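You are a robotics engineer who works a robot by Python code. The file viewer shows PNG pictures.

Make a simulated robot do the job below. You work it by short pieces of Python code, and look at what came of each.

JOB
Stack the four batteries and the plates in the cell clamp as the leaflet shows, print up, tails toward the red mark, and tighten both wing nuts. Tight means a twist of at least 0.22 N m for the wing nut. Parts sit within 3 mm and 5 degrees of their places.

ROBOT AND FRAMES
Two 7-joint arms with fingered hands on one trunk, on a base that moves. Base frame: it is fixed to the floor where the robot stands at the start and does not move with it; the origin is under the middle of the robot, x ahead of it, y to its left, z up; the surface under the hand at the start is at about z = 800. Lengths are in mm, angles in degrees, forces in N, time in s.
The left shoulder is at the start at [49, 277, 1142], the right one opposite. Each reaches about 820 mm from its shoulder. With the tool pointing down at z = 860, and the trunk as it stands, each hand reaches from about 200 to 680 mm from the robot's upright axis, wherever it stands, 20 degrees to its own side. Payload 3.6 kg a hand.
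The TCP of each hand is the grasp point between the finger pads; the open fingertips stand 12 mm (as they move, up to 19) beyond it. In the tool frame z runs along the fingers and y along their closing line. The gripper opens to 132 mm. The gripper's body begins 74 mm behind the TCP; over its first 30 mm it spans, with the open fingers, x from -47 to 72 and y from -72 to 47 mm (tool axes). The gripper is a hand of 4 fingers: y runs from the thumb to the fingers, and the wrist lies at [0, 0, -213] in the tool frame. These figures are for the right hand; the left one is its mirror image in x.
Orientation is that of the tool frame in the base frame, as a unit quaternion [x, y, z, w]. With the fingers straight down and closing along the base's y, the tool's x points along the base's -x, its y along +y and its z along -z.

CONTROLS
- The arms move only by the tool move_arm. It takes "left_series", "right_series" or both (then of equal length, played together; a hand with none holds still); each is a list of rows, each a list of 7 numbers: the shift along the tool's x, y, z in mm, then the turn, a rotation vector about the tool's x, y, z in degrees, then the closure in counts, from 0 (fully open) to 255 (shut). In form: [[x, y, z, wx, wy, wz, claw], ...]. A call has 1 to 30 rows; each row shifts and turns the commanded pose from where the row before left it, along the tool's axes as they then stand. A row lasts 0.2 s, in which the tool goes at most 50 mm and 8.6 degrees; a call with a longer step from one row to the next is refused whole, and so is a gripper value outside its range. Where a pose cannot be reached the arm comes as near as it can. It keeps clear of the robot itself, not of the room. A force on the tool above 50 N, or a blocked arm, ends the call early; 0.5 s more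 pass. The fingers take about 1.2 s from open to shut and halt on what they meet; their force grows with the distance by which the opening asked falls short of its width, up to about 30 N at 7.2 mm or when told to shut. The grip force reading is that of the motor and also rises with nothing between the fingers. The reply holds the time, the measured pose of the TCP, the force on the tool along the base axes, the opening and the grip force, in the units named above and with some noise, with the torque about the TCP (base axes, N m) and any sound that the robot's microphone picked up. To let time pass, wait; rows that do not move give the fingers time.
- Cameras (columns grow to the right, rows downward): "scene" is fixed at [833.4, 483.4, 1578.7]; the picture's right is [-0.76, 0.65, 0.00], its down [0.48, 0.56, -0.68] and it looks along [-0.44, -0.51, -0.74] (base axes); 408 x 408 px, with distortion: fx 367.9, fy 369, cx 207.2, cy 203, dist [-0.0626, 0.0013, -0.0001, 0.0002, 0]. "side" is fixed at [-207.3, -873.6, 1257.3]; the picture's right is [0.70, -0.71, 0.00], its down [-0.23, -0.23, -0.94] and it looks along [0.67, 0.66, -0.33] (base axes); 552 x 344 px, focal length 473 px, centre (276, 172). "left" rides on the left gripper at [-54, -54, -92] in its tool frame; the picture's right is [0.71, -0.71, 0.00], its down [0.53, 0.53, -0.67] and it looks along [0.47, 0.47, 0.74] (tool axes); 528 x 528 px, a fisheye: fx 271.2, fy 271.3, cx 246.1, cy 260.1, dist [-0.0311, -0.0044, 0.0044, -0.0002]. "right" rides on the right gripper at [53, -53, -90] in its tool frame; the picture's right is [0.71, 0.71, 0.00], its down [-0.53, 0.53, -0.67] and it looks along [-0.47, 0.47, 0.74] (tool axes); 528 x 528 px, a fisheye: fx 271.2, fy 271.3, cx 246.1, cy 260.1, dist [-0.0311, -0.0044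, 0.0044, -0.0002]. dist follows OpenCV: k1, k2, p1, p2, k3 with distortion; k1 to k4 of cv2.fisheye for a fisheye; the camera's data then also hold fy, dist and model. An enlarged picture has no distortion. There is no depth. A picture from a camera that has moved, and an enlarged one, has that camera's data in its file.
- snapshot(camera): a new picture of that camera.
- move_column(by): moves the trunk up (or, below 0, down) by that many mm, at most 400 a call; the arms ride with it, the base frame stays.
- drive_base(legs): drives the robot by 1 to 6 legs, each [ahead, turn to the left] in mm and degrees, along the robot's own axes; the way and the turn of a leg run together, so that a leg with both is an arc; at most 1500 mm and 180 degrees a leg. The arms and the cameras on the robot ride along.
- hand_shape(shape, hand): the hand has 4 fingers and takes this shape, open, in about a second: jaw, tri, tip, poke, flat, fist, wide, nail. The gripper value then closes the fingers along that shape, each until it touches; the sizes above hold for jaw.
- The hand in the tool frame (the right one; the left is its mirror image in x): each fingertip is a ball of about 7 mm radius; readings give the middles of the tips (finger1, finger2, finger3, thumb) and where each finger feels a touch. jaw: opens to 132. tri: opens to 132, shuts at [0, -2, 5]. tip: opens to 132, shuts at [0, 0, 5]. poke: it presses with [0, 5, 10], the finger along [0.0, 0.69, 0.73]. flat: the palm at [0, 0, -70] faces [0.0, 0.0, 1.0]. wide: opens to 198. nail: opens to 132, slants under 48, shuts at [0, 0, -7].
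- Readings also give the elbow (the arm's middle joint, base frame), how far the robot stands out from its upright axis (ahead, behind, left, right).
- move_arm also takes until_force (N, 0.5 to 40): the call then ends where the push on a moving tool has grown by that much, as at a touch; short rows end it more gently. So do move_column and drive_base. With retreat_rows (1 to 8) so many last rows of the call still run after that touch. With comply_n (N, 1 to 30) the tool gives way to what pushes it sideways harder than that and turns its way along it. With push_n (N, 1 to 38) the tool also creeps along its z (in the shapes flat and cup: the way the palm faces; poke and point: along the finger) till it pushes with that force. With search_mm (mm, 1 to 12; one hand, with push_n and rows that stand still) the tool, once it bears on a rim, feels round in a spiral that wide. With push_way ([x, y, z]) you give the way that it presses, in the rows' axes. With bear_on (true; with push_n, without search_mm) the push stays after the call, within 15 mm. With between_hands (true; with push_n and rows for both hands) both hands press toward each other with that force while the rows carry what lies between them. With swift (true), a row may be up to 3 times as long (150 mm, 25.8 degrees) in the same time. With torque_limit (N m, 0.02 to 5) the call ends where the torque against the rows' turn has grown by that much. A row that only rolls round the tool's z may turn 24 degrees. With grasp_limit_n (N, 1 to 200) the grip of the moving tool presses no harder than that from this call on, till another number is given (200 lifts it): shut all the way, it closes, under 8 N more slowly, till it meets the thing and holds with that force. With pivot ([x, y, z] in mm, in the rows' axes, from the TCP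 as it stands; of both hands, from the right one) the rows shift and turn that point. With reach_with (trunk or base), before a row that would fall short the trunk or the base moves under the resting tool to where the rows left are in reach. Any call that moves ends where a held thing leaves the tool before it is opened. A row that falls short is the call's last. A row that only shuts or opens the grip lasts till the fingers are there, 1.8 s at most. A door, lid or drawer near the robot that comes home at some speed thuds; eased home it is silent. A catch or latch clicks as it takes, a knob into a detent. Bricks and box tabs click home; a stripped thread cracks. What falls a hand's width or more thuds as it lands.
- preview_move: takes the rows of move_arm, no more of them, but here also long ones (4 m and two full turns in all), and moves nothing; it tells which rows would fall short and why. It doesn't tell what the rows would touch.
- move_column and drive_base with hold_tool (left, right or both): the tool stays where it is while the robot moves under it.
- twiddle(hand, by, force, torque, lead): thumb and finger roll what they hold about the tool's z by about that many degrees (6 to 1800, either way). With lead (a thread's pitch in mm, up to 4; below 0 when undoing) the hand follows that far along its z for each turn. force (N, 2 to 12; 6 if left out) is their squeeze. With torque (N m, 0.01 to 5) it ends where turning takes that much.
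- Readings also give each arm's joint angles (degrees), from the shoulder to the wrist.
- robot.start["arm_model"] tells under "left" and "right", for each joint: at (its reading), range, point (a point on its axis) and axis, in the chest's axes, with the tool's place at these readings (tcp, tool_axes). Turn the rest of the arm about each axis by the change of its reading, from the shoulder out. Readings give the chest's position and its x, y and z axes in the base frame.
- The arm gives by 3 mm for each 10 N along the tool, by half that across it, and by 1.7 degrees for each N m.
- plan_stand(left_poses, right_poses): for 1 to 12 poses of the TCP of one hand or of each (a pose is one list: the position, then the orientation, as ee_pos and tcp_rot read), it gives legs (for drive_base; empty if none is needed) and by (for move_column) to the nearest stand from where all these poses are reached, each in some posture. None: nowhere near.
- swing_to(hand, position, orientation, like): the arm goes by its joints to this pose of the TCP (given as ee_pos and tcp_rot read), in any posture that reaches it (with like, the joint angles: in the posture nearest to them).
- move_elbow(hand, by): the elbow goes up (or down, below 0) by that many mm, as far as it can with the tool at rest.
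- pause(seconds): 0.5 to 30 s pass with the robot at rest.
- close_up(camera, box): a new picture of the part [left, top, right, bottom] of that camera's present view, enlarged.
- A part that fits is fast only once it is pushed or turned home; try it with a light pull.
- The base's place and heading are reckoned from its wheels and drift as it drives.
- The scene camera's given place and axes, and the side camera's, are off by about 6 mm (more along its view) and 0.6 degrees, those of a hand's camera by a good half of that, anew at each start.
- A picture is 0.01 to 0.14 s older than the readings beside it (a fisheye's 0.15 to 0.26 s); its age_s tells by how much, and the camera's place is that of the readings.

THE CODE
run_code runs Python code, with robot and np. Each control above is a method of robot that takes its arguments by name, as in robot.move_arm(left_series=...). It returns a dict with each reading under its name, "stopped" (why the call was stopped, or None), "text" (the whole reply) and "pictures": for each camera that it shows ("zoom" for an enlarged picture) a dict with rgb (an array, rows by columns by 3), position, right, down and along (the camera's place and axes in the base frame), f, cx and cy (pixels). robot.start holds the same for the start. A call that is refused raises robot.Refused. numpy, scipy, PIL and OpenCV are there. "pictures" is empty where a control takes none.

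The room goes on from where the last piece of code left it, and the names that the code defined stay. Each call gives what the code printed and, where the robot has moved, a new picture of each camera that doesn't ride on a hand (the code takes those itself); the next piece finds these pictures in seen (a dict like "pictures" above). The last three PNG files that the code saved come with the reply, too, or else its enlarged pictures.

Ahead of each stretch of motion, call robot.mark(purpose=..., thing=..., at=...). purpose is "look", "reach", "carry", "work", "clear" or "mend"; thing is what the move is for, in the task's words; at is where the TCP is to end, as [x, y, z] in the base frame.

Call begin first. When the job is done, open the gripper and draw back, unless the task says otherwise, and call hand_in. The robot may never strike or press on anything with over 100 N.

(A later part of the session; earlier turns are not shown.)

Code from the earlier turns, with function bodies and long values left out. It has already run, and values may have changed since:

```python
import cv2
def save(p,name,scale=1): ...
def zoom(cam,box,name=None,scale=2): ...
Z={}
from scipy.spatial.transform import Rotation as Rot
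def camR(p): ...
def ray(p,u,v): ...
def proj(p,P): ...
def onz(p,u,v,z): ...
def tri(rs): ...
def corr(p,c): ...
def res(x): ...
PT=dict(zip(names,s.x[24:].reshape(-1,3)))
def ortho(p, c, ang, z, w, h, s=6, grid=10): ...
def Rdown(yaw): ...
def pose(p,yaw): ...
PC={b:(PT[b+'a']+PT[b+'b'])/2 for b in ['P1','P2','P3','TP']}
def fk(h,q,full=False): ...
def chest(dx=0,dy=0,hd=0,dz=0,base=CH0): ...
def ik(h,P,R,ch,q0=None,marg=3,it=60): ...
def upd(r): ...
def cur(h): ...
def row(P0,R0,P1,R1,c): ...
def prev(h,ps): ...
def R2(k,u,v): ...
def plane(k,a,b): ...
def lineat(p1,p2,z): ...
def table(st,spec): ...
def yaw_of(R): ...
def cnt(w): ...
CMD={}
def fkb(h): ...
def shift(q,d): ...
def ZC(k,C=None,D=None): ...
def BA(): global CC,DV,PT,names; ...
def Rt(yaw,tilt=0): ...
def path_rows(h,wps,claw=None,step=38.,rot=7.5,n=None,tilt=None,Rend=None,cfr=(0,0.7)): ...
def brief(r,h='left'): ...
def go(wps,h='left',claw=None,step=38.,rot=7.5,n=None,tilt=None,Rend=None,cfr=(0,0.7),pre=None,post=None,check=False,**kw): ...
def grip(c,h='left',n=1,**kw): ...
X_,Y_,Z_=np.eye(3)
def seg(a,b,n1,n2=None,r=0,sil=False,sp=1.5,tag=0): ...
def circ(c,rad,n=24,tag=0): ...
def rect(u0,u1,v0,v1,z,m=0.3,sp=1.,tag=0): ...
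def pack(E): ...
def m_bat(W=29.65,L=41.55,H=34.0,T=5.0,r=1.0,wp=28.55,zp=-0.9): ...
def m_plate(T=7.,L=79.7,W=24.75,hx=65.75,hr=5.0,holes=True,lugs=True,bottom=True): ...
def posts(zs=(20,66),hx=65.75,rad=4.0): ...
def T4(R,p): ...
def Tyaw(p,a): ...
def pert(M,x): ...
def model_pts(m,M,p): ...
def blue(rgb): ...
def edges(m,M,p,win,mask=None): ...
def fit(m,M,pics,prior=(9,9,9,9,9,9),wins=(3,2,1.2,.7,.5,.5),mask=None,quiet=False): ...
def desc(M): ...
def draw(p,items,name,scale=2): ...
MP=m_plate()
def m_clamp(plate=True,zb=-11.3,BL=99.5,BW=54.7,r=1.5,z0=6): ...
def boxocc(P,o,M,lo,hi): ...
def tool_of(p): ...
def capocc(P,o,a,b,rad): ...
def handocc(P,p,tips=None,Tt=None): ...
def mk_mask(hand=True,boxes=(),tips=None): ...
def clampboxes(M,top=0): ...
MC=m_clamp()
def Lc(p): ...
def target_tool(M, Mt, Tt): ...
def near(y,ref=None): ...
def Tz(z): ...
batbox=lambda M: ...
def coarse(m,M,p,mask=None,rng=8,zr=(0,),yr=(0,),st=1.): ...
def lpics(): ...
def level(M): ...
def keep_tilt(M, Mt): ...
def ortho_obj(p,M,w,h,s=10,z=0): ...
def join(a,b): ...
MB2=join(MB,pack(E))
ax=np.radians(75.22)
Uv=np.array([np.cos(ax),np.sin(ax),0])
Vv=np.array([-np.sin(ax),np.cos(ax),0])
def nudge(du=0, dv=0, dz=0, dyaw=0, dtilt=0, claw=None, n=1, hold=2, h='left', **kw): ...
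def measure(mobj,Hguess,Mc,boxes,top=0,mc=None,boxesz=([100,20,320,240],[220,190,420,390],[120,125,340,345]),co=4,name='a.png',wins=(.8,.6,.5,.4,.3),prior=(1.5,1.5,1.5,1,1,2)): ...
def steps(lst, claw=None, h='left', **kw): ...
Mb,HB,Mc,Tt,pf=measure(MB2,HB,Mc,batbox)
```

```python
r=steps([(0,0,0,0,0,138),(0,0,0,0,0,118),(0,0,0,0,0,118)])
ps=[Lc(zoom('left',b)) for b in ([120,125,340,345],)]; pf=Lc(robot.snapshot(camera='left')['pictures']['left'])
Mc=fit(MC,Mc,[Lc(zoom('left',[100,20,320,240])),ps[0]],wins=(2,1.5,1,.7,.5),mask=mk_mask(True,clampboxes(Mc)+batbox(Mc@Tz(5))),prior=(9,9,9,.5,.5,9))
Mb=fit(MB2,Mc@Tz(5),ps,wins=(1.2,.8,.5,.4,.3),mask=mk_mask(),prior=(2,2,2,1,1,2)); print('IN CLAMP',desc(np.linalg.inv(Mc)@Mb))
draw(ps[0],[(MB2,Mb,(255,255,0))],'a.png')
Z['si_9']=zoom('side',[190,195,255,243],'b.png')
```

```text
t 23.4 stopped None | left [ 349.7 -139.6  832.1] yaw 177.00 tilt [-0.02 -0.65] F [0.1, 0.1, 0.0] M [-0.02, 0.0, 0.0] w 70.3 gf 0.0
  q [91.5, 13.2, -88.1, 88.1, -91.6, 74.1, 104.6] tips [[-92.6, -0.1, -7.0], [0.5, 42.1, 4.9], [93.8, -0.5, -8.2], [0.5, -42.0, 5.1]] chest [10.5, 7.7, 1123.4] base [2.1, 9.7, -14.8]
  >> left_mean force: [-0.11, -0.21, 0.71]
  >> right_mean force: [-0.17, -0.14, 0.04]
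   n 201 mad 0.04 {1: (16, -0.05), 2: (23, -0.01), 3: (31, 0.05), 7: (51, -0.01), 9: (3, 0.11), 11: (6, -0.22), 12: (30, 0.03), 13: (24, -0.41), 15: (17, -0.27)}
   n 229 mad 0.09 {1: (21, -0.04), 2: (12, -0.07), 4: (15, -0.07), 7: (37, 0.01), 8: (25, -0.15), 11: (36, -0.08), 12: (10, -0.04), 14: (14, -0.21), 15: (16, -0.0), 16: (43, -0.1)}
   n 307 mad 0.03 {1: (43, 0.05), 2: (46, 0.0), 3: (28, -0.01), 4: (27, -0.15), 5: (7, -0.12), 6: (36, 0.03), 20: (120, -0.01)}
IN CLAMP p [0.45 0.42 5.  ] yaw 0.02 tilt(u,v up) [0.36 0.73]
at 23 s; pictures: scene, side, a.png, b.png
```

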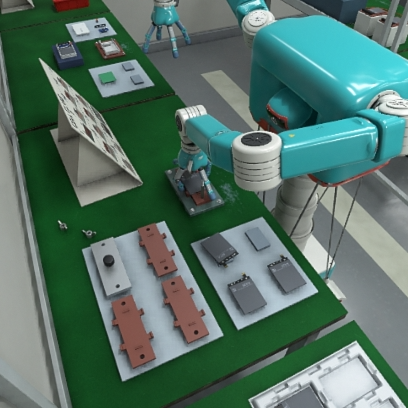

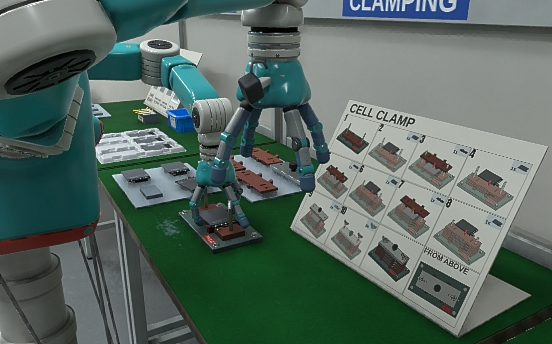

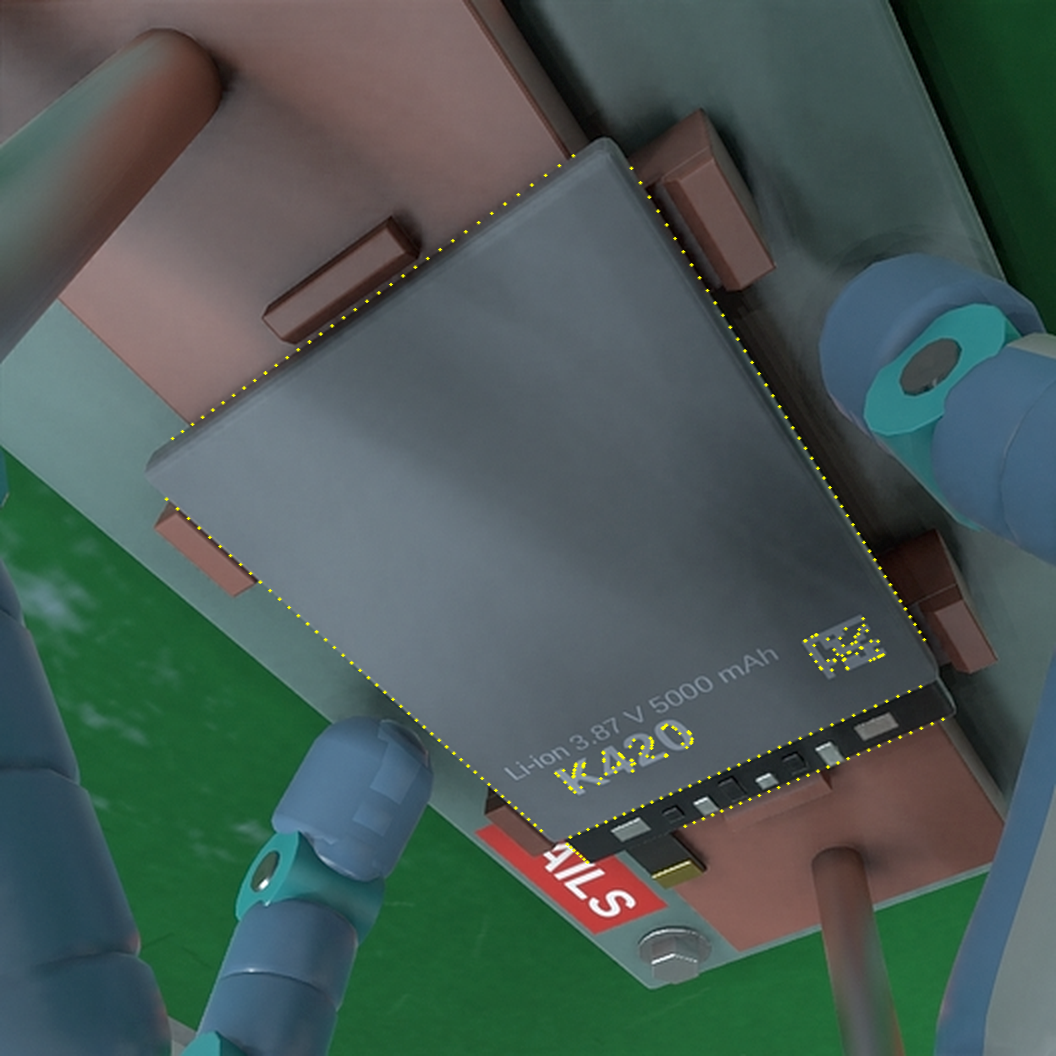

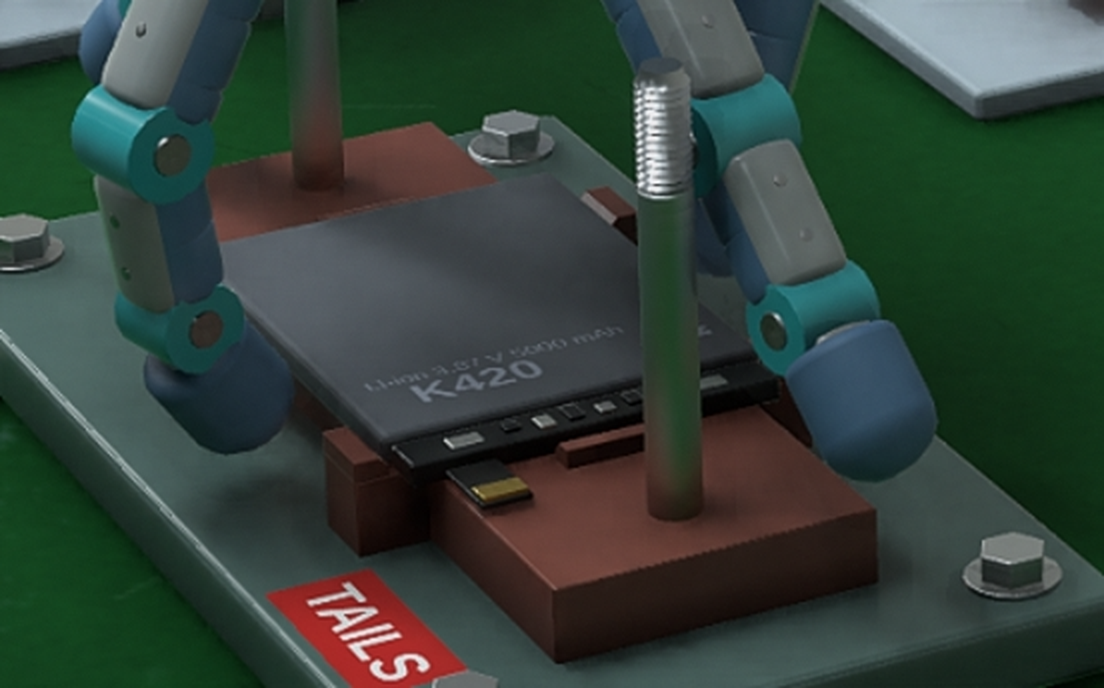

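```python
def H0(n=2): return [[0,0,0,0,0,0,CMD['left']['claw']]]*n
def go(wps,h='left',claw=None,step=38.,rot=7.5,n=None,tilt=None,Rend=None,cfr=(0,0.7),hold=2,check=True,**kw):
    rows,c=path_rows(h,wps,claw,step,rot,n,tilt,Rend,cfr)
    rows=rows+[[0,0,0,0,0,0,c['claw']]]*hold
    if check:
        t=robot.preview_move(**{h+'_series':rows})['text']
        if not t.startswith('every row'): raise RuntimeError('NOT RUN: '+t)
    r=upd(robot.move_arm(**{h+'_series':rows},**kw)); CMD[h]=c; brief(r,h); return r
def up_rows(dz,n):
    P,R=cur('left'); return [row(P,R,P+Z_*dz/n,R,CMD['left']['claw'])]*n
OFF=np.array([-1.0,-0.6,0.5])
P,R=cur('left'); p1=PC['P1'][:3,3]+OFF
robot.mark(purpose='clear',thing='first battery',at=[P[0],P[1],910])
CMD['left']['yaw']=near(yaw_of(R))
y0=CMD['left']['yaw']
robot.mark(purpose='reach',thing='first plate',at=[p1[0],p1[1],824])
go([((P[0],P[1],850),y0),((P[0],P[1],895),y0),((P[0]+25,P[1]+12,920),y0+1),((p1[0]-35,p1[1]-18,905),181.5),((p1[0],p1[1],850),182.2)],tilt=0,step=34)
def see_plate(M,mobj=None,boxesz=([100,20,320,240],[220,190,420,390],[120,125,340,345]),co=5,prior=(9,9,9,.4,.4,9),name='a.png',wins=(1.5,1,.7,.5),zr=(-1.5,0,1.5),yr=(0,)):
    mobj=mobj or MP
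    ps=[Lc(zoom('left',b)) for b in boxesz]; pf=Lc(robot.snapshot(camera='left')['pictures']['left']); Tt=tool_of(pf)
    if co: M=coarse(mobj,M,pf,mk_mask(),rng=co,zr=zr,yr=yr)
    M=fit(mobj,M,ps,wins=wins,mask=mk_mask(),prior=prior); H=np.linalg.inv(Tt)@M
    print('part',desc(M),'\nin tool',desc(H),'\ntool',Tt[:3,3]); draw(pf,[(mobj,M,(255,255,0))],name); return M,H,Tt
MP=m_plate(L=79.55,W=24.65,hx=65.72,hr=4.9)
M,H,Tt=see_plate(Tyaw(p1,75.2))
```

```text
t 26.3 stopped None | left [568.2 -18.6 850.9] yaw -178.06 tilt [0.08 0.08] F [0.6, -0.7, 0.0] M [0.03, 0.02, 0.01] w 70.3 gf 0.1
  q [86.4, 30.5, -84.7, 66.6, -86.4, 77.7, 69.4] tips [[-92.8, 0.2, -5.6], [0.5, 42.1, 4.9], [95.2, 0.5, -8.0], [0.5, -42.0, 5.1]] chest [10.6, 7.7, 1123.4] base [2.1, 9.7, -14.8]
  >> left_mean force: [-0.03, 0.04, -0.02]
  >> right_mean force: [-0.2, -0.27, 0.2]
   n 159 mad 0.14 {1: (44, -0.02), 2: (54, 0.18), 3: (31, -0.14), 5: (30, -0.15)}
   n 139 mad 0.14 {1: (32, -0.03), 2: (49, 0.3), 4: (30, 0.02), 6: (28, -0.17)}
   n 210 mad 0.06 {1: (81, -0.04), 2: (62, 0.23), 4: (30, 0.01), 5: (9, 0.02), 6: (28, -0.12)}
part p [567.78 -18.44 823.73] yaw 74.58 tilt(u,v up) [0.86 0.56] 
in tool p [ 0.56 -1.14 28.63] yaw -162.63 tilt(u,v up) [-0.86 -0.52] 
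tool [566.65 -17.93 852.35]
at 26 s; pictures: scene, side, a.png
```

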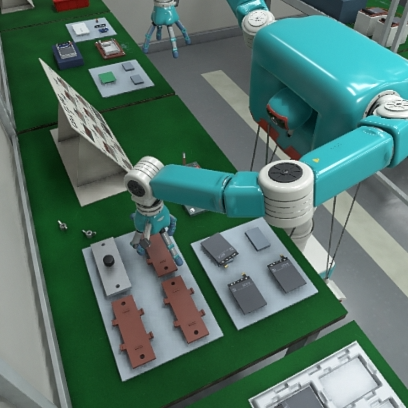

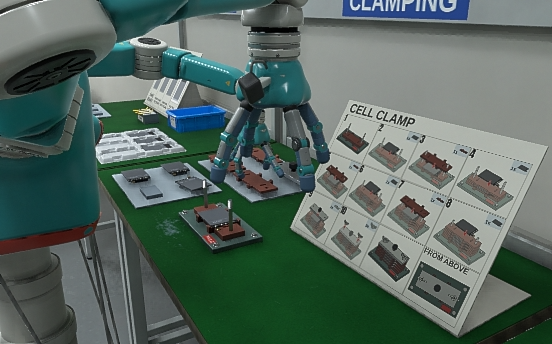

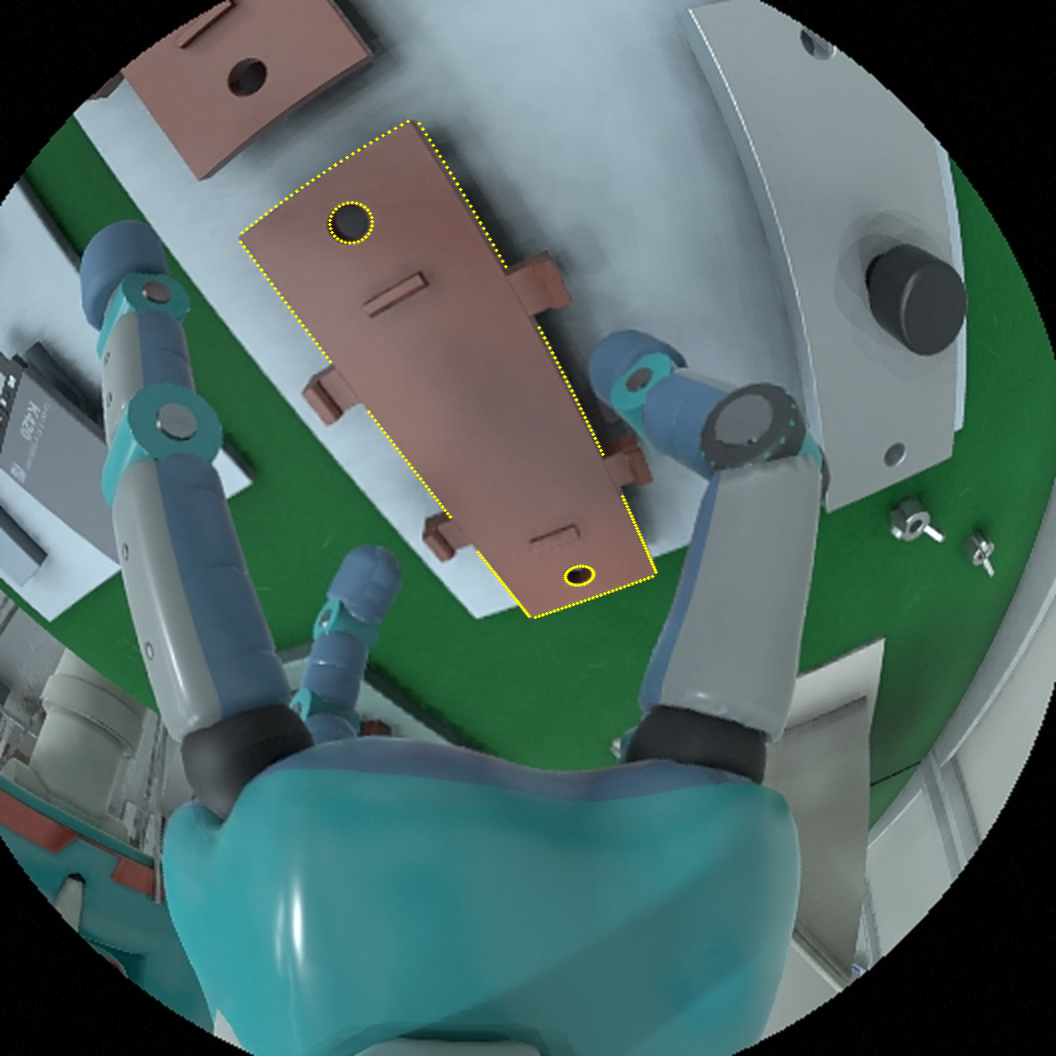

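```python
def side_view(p,M,face,w,h,s=14):
    # unrolled view of the end (-u) face; rows go down in z
    A,Zz=np.meshgrid((np.arange(int(w*s))+.5)/s-w/2, 6-(np.arange(int(h*s))+.5)/s)
    P=np.stack([0*A+face,-A,Zz],-1).reshape(-1,3)@M[:3,:3].T+M[:3,3]
    uv=proj(p,P).reshape(*A.shape,2).astype(np.float32)-0.5
    im=np.ascontiguousarray((255*(cv2.remap(p['rgb'],uv[...,0],uv[...,1],cv2.INTER_CUBIC)/255.)**.6).astype(np.uint8))
    for z in range(4,6-h,-2): cv2.line(im,(0,int((6-z)*s)),(12 if z else 30,int((6-z)*s)),(255,255,0)); cv2.line(im,(int(w*s/2)-5,int((6-z)*s)),(int(w*s/2)+5,int((6-z)*s)),(255,255,0))
    return im
a,b=PT['TPa'],PT['TPb']; MT0=Tyaw((a+b)/2,np.degrees(np.arctan2(*(b-a)[1::-1]))); print(desc(MT0))
Z['sc_TP']=zoom('scene',[80,232,150,302])
im=np.vstack([side_view(ZC('si_5'),PC['P1'],-79.55,70,20),side_view(ZC('sc_P3'),PC['P3'],79.55,70,20),side_view(ZC('si_pl'),MT0,-79.55,70,24),side_view(ZC('sc_pl'),MT0,79.55,70,24)]); save(im,'a.png')
save(np.vstack([ortho(ZC('sc_pl'),MT0[:3,3],75.2,MT0[2,3],180,80),ortho(ZC('si_pl'),MT0[:3,3],75.2,MT0[2,3],180,80)]),'b.png')
Z['l_nut']=zoom('left',[435,235,510,300],'c.png')
```

```text
p [684.69 -47.05 824.49] yaw 74.96 tilt(u,v up) [0. 0.]
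at 26 s; pictures: a.png, b.png, c.png
```

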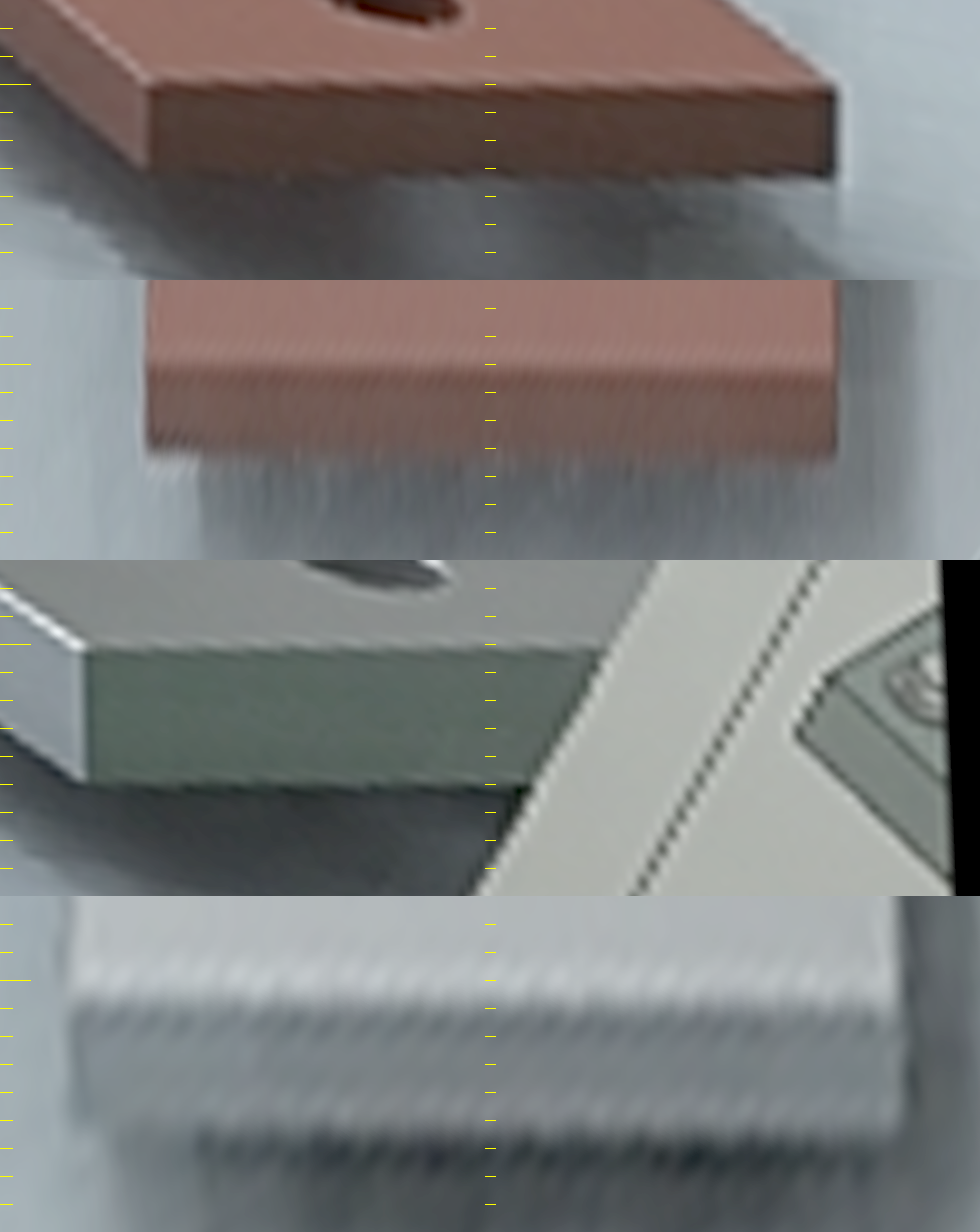

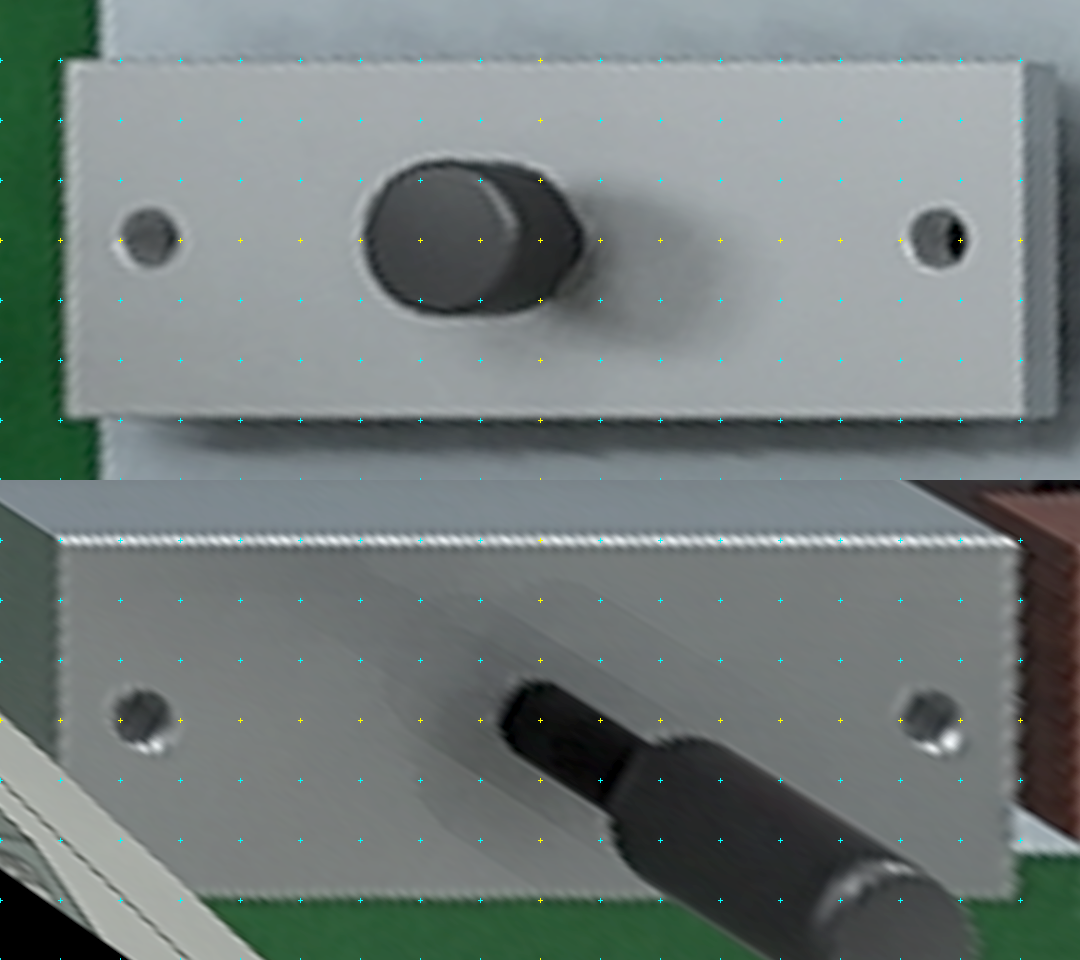

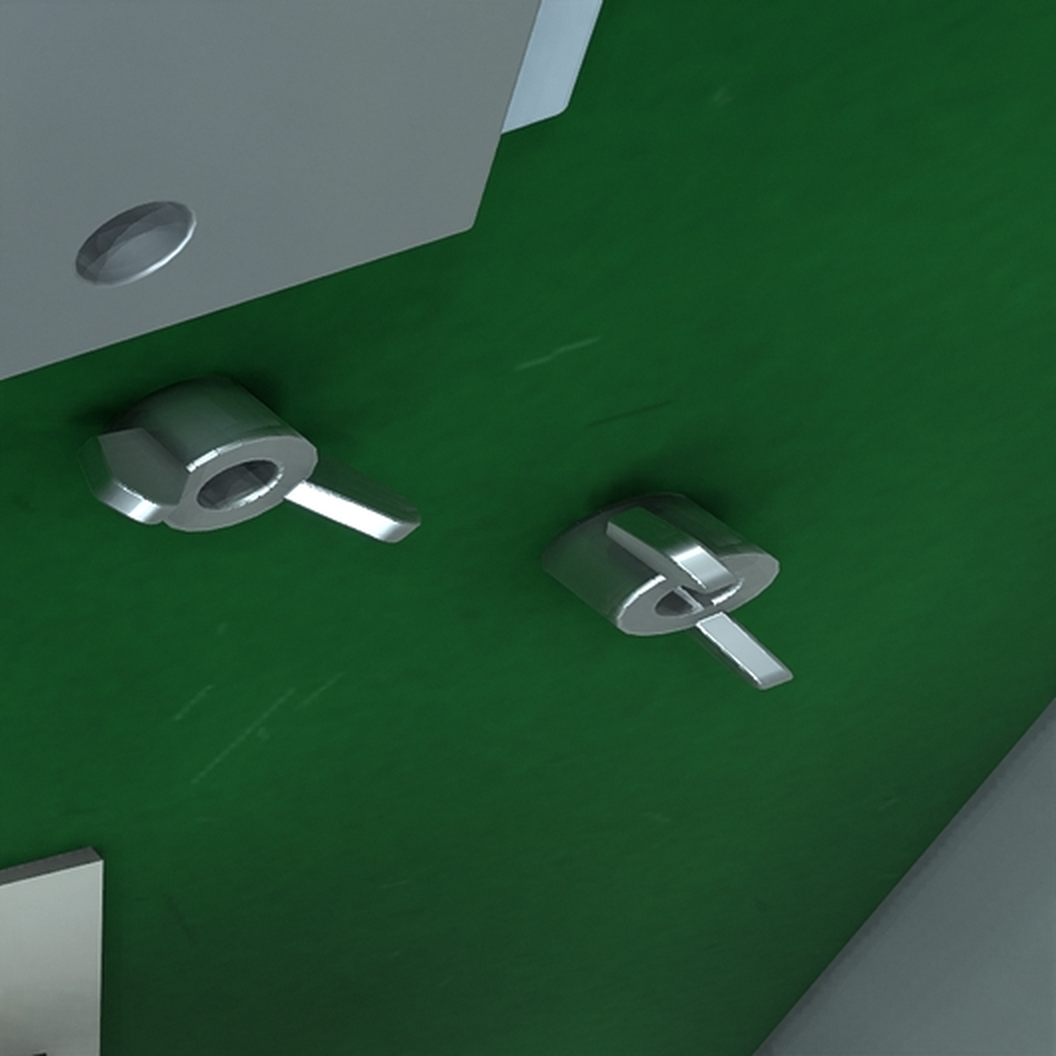

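```python
def m_plate(T=6.45,L=79.55,W=24.65,hx=65.72,hr=4.9,lugs=True):
    E=[]
    for s in (1,-1):
        for z,nz in ((0,Z_),(-T,-Z_)):
            for a,b in ([(-L+1,-40),(-20,20),(40,L-1)] if lugs else [(-L+1,L-1)]):
                E+=seg((a,s*W,z),(b,s*W,z),nz,s*Y_,0,True,tag=1 if s>0 else 2)
            E+=seg((s*L,-W+1,z),(s*L,W-1,z),nz,s*X_,0,True,sp=1,tag=3 if s>0 else 4)
        E+=circ((s*hx,0,0),hr,40,tag=5 if s>0 else 6)
    return pack(E)
MP=m_plate()
M,H,Tt=see_plate(level(M),co=3,prior=(9,9,9,1,1,9))
```

```text
n 176 mad 0.06 {1: (40, -0.0), 2: (49, 0.05), 3: (47, -0.07), 5: (40, 0.02)}
   n 157 mad 0.05 {1: (28, 0.03), 2: (44, 0.07), 4: (46, 0.0), 6: (39, -0.13)}
   n 227 mad 0.04 {1: (74, 0.02), 2: (56, 0.05), 4: (46, 0.02), 5: (11, 0.08), 6: (40, -0.08)}
part p [567.32 -18.21 822.95] yaw 74.89 tilt(u,v up) [0.26 0.1 ] 
in tool p [ 0.31 -0.68 29.4 ] yaw -162.94 tilt(u,v up) [-0.26 -0.07] 
tool [566.65 -17.93 852.35]
at 26 s; pictures: a.png
```

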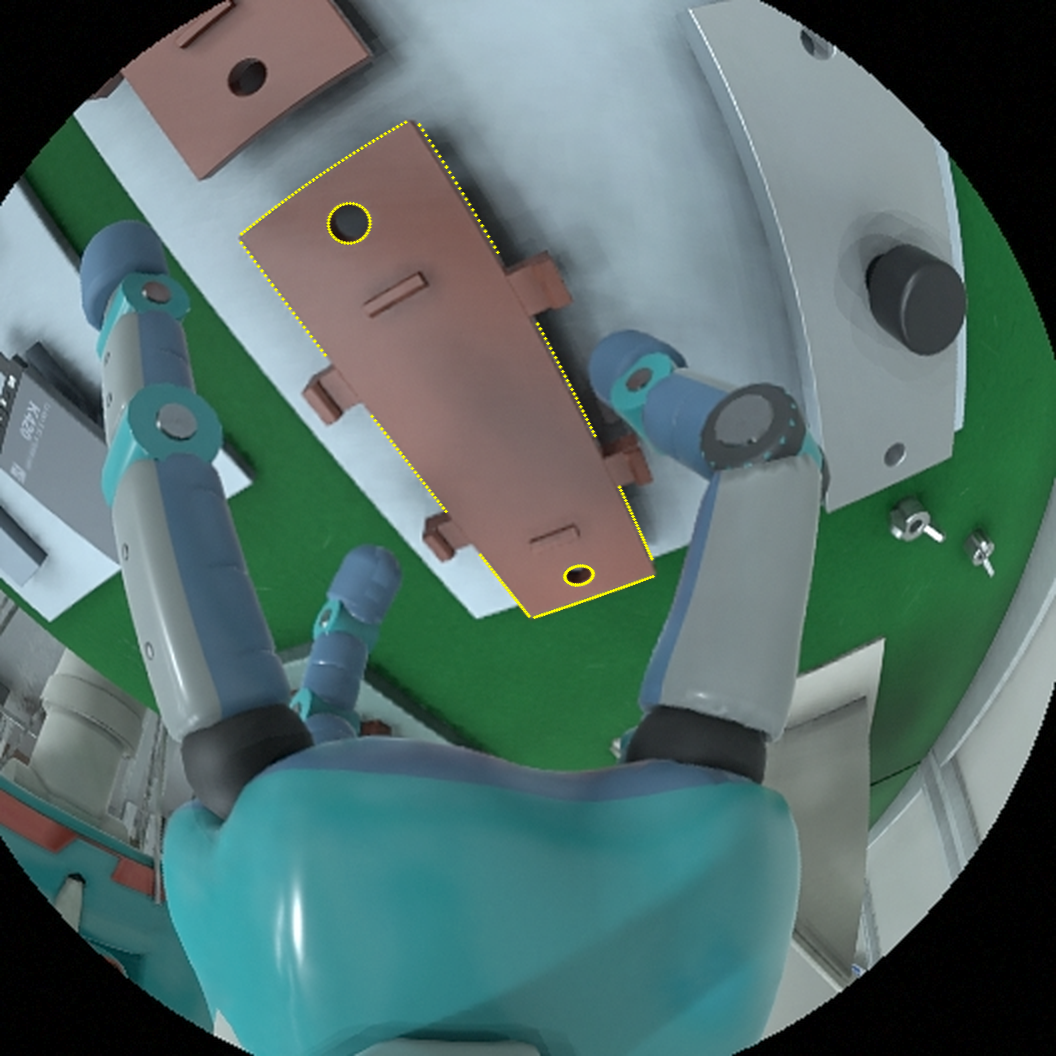

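```python
def approach(H,want,n=4,claw=None,**kw):
    # shift the tool along its own axes so that the part's origin comes to `want` in the tool frame
    d=H[:3,3]-np.array(want); c=CMD['left']['claw'] if claw is None else claw
    w=np.array([1.]*(n-1)+[.5]); w/=w.sum(); rows=[]
    for i in range(n):
        f=0.5 if i<2 else 0
        rows.append([float(d[0]*f),float(d[1]*f),float(d[2]*w[i]),0,0,0,c])
    r=upd(robot.move_arm(left_series=rows+[[0,0,0,0,0,0,c]],**kw)); CMD['left']['claw']=c; brief(r); return r
approach(H,(0.3,1.0,2.5),claw=cnt(64),until_force=3)
H1=H.copy(); H1[:3,3]=(0.3,1.0,2.5)
pf=Lc(robot.snapshot(camera='left')['pictures']['left'])
M,H,Tt=see_plate(tool_of(pf)@H1,co=2,prior=(9,9,9,1,1,9))
if np.abs(H[:3,3]-(0.3,1.0,2.5)).max()<1.5:
    r=grip(cnt(45),n=5,grasp_limit_n=10)
    M,H,Tt=see_plate(M,co=2,yr=(-1,0,1,2,3,4,5),prior=(9,9,9,2,2,9))
    Z['sc_10']=zoom('scene',[120,200,200,285],'b.png')
```

```text
t 28.2 stopped None | left [568.6 -16.8 824.8] yaw -178.06 tilt [0.08 0.08] F [-0.1, 1.4, -0.1] M [0.01, 0.01, -0.01] w 63.8 gf 0.1
  q [84.2, 28.9, -85.7, 64.6, -87.8, 75.4, 68.6] tips [[-96.1, 0.2, -8.5], [0.4, 38.6, 4.3], [92.7, 0.5, -5.8], [0.2, -39.3, 6.5]] chest [10.6, 7.7, 1123.4] base [2.1, 9.7, -14.8]
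   n 157 mad 0.07 {1: (25, -0.02), 2: (45, 0.03), 3: (47, -0.08), 5: (40, 0.05)}
   n 129 mad 0.06 {1: (25, 0.01), 2: (34, 0.07), 4: (30, 0.01), 6: (40, -0.1)}
   n 211 mad 0.04 {1: (66, 0.01), 2: (44, 0.04), 4: (30, 0.02), 5: (31, 0.05), 6: (40, -0.1)}
part p [566.7  -17.51 823.05] yaw 75.13 tilt(u,v up) [0.19 0.08] 
in tool p [0.89 0.88 2.17] yaw -162.97 tilt(u,v up) [-0.09 -0.08] 
tool [567.55 -16.59 825.22]
t 29.9 stopped None | left [568.6 -16.9 825.2] yaw -178.06 tilt [ 0.08 -0.08] F [-0.2, -0.1, 0.9] M [-0.04, -0.01, -0.07] w 49.3 gf 10.0
  q [84.2, 29.0, -85.7, 64.6, -87.7, 75.4, 68.6] tips [[-86.1, -0.6, -2.1], [0.5, 29.1, 5.3], [86.6, -0.9, -1.4], [-0.1, -30.7, 4.8]] chest [10.5, 7.7, 1123.4] base [2.1, 9.7, -14.8]
  >> left_mean force: [0.1, 0.06, 0.1]
  >> left_touch: [[-82.7, 0.8, 1.3], [1.5, 25.4, 5.0], [84.1, -0.8, 1.7], [-1.8, -27.4, 5.6]]
  >> right_mean force: [-0.22, 0.08, -0.07]
   n 121 mad 0.08 {1: (16, -0.02), 2: (29, 0.05), 3: (36, -0.1), 5: (40, 0.07)}
   n 99 mad 0.07 {1: (27, -0.02), 2: (9, 0.13), 4: (23, 0.03), 6: (40, -0.1)}
   n 170 mad 0.06 {1: (50, -0.02), 2: (19, 0.05), 4: (23, 0.04), 5: (38, -0.01), 6: (40, -0.09)}
part p [567.31 -17.36 823.24] yaw 77.75 tilt(u,v up) [0.4  0.26] 
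in tool p [0.7  0.31 2.34] yaw -165.57 tilt(u,v up) [-0.38 -0.31] 
tool [567.6  -16.65 825.59]
at 30 s; pictures: scene, side, a.png, b.png
```

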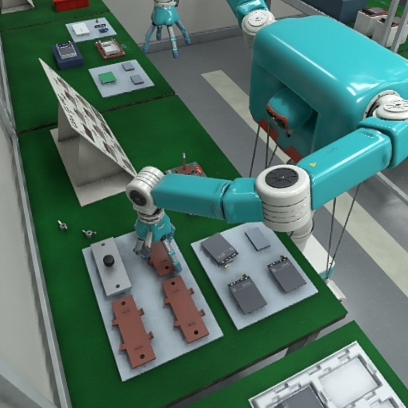

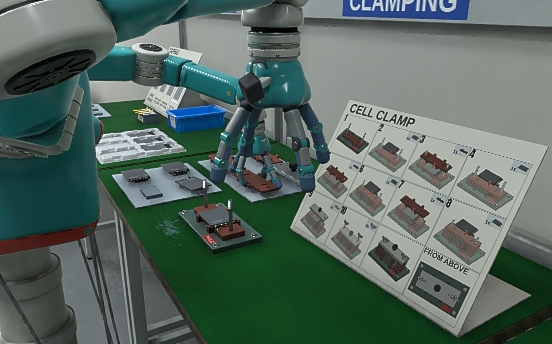

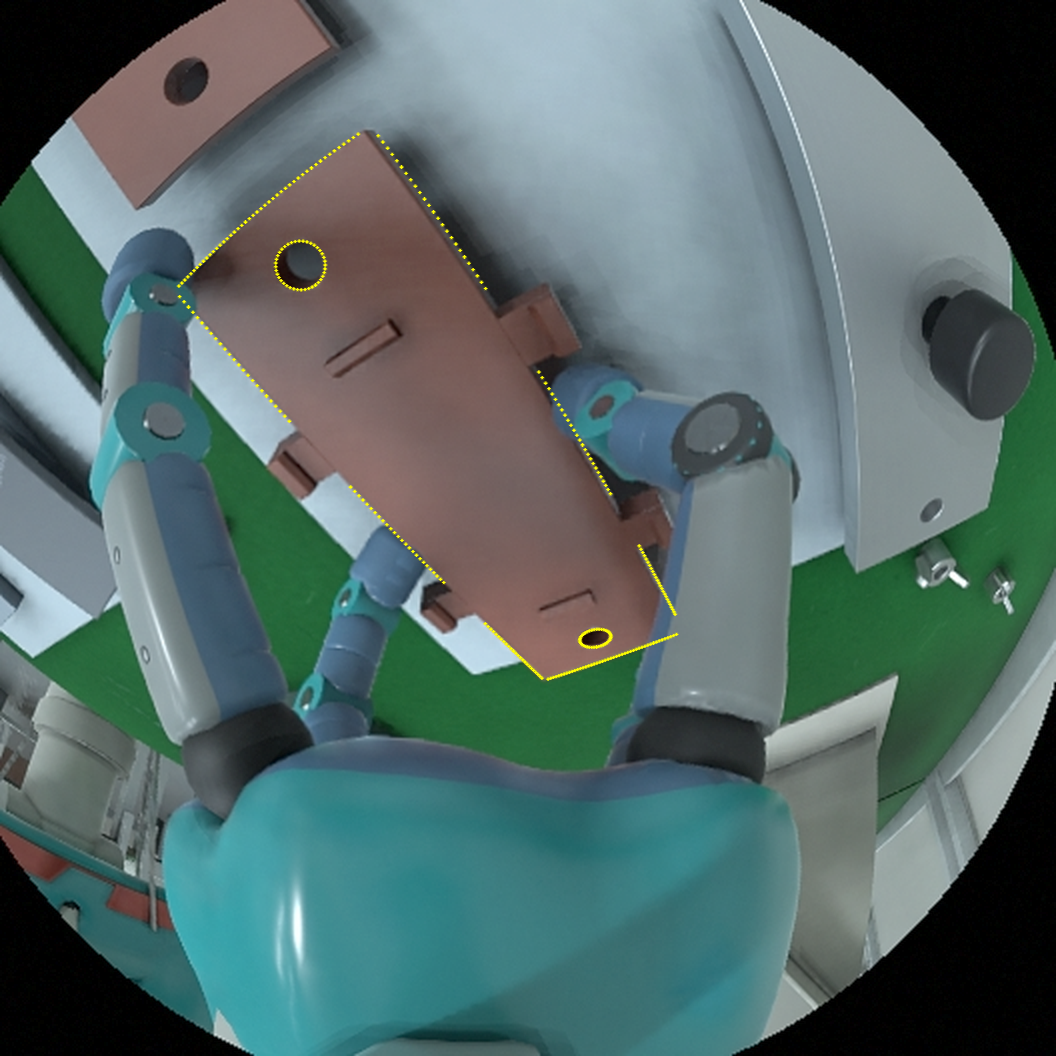

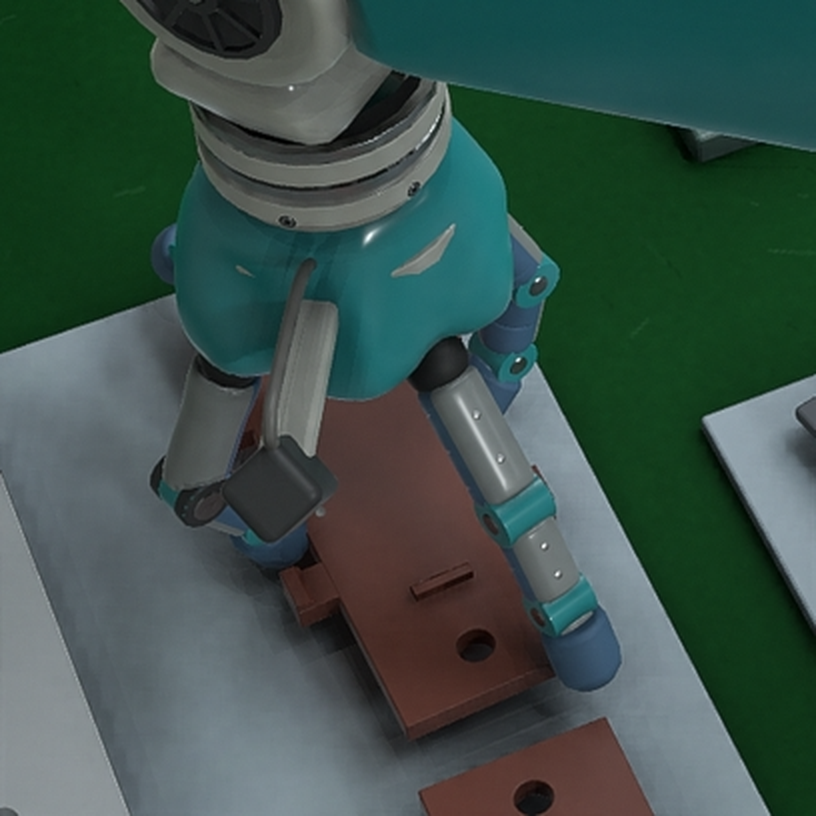

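```python
Mc=Tyaw([348.9,-140.1,823.1],75.28)
def carry(M,Tt,zrel,zhigh,thing,zend,step=32,lift=22):
    Pt,Rtg=target_tool(M,keep_tilt(M,level(Mc)@Tz(zrel)),Tt); P,R=cur('left'); y0=near(yaw_of(R)); y=near(yaw_of(Rtg),178); CMD['left']['yaw']=y0
    robot.mark(purpose='carry',thing=thing,at=[Pt[0],Pt[1],zend])
    d=Pt-P; d[2]=0; L=np.linalg.norm(d); e=d/L
    w=[(P+Z_*lift,y0),(np.r_[(P+e*min(70,L*.3))[:2],zhigh],y0+(y-y0)*.3),(np.r_[(Pt-e*25)[:2],zhigh],y0+(y-y0)*.97),(Pt,y)]
    return go(w,step=step,hold=3,Rend=Rtg)
carry(M,Tt,81.5,918,'first plate',840)
plbox=lambda M:[(M,(-80.2,-25.3,-7),(80.2,25.3,0.5)),(M,(-37,-38,-7),(-23,38,4.5)),(M,(23,-38,-7),(37,38,4.5))]
MCs=m_clamp(plate=False)
M,H,Mc2,Tt,pf=measure(MP,H,Mc,plbox,top=5,wins=(1.5,1,.7,.5,.4),prior=(3,3,3,3,3,3))
Z['si_11']=zoom('side',[172,150,272,255],'b.png')
Z['sc_11']=zoom('scene',[150,120,240,220],'c.png')
```

```text
t 32.8 stopped None | left [ 351.  -141.8  906. ] yaw 179.92 tilt [0.   0.16] F [0.2, 0.2, -1.4] M [0.02, 0.0, -0.01] w 49.2 gf 10.2
  q [97.6, 15.8, -82.2, 89.6, -85.2, 80.8, 107.0] tips [[-86.1, -0.6, -2.1], [0.5, 29.1, 5.3], [86.1, -0.2, -1.3], [-0.1, -30.7, 4.8]] chest [10.5, 7.6, 1123.4] base [2.1, 9.7, -14.8]
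  >> left_mean force: [0.08, -0.02, -0.95]
  >> left_touch: [[-81.6, 1.5, 0.3], [1.0, 25.7, 5.1], [83.3, -1.3, 2.9], [-1.1, -26.9, 4.9]]
  >> right_mean force: [-0.17, -0.2, 0.34]
   n 115 mad 0.05 {1: (14, -0.09), 2: (27, 0.03), 3: (35, -0.0), 5: (39, 0.1)}
   n 99 mad 0.03 {1: (27, 0.02), 2: (9, 0.12), 4: (23, 0.01), 6: (40, -0.06)}
   n 168 mad 0.05 {1: (47, 0.01), 2: (19, 0.04), 4: (23, 0.03), 5: (39, 0.12), 6: (40, -0.11)}
held p [ 350.29 -142.88  903.28] yaw 75.82 tilt(u,v up) [1.33 0.65] 
in hand p [0.99 0.38 2.83] yaw -165.76 tilt(u,v up) [-1.09 -0.58]
   n 130 mad 0.04 {2: (24, -0.08), 11: (1, -0.54), 12: (45, 0.03), 13: (33, 0.01), 15: (27, -0.3)}
   n 1 mad 0.02 {12: (1, 0.02)}
   n 20 mad 0.01 {12: (20, -0.01)}
clamp p [ 348.11 -141.54  824.73] yaw 75.22 tilt(u,v up) [-0.11 -0.35]
HELD IN CLAMP p [-0.89 -2.93 78.54] yaw 0.59 tilt(u,v up) [1.44 1.  ]
at 33 s; pictures: scene, side, a.png, b.png, c.png
```

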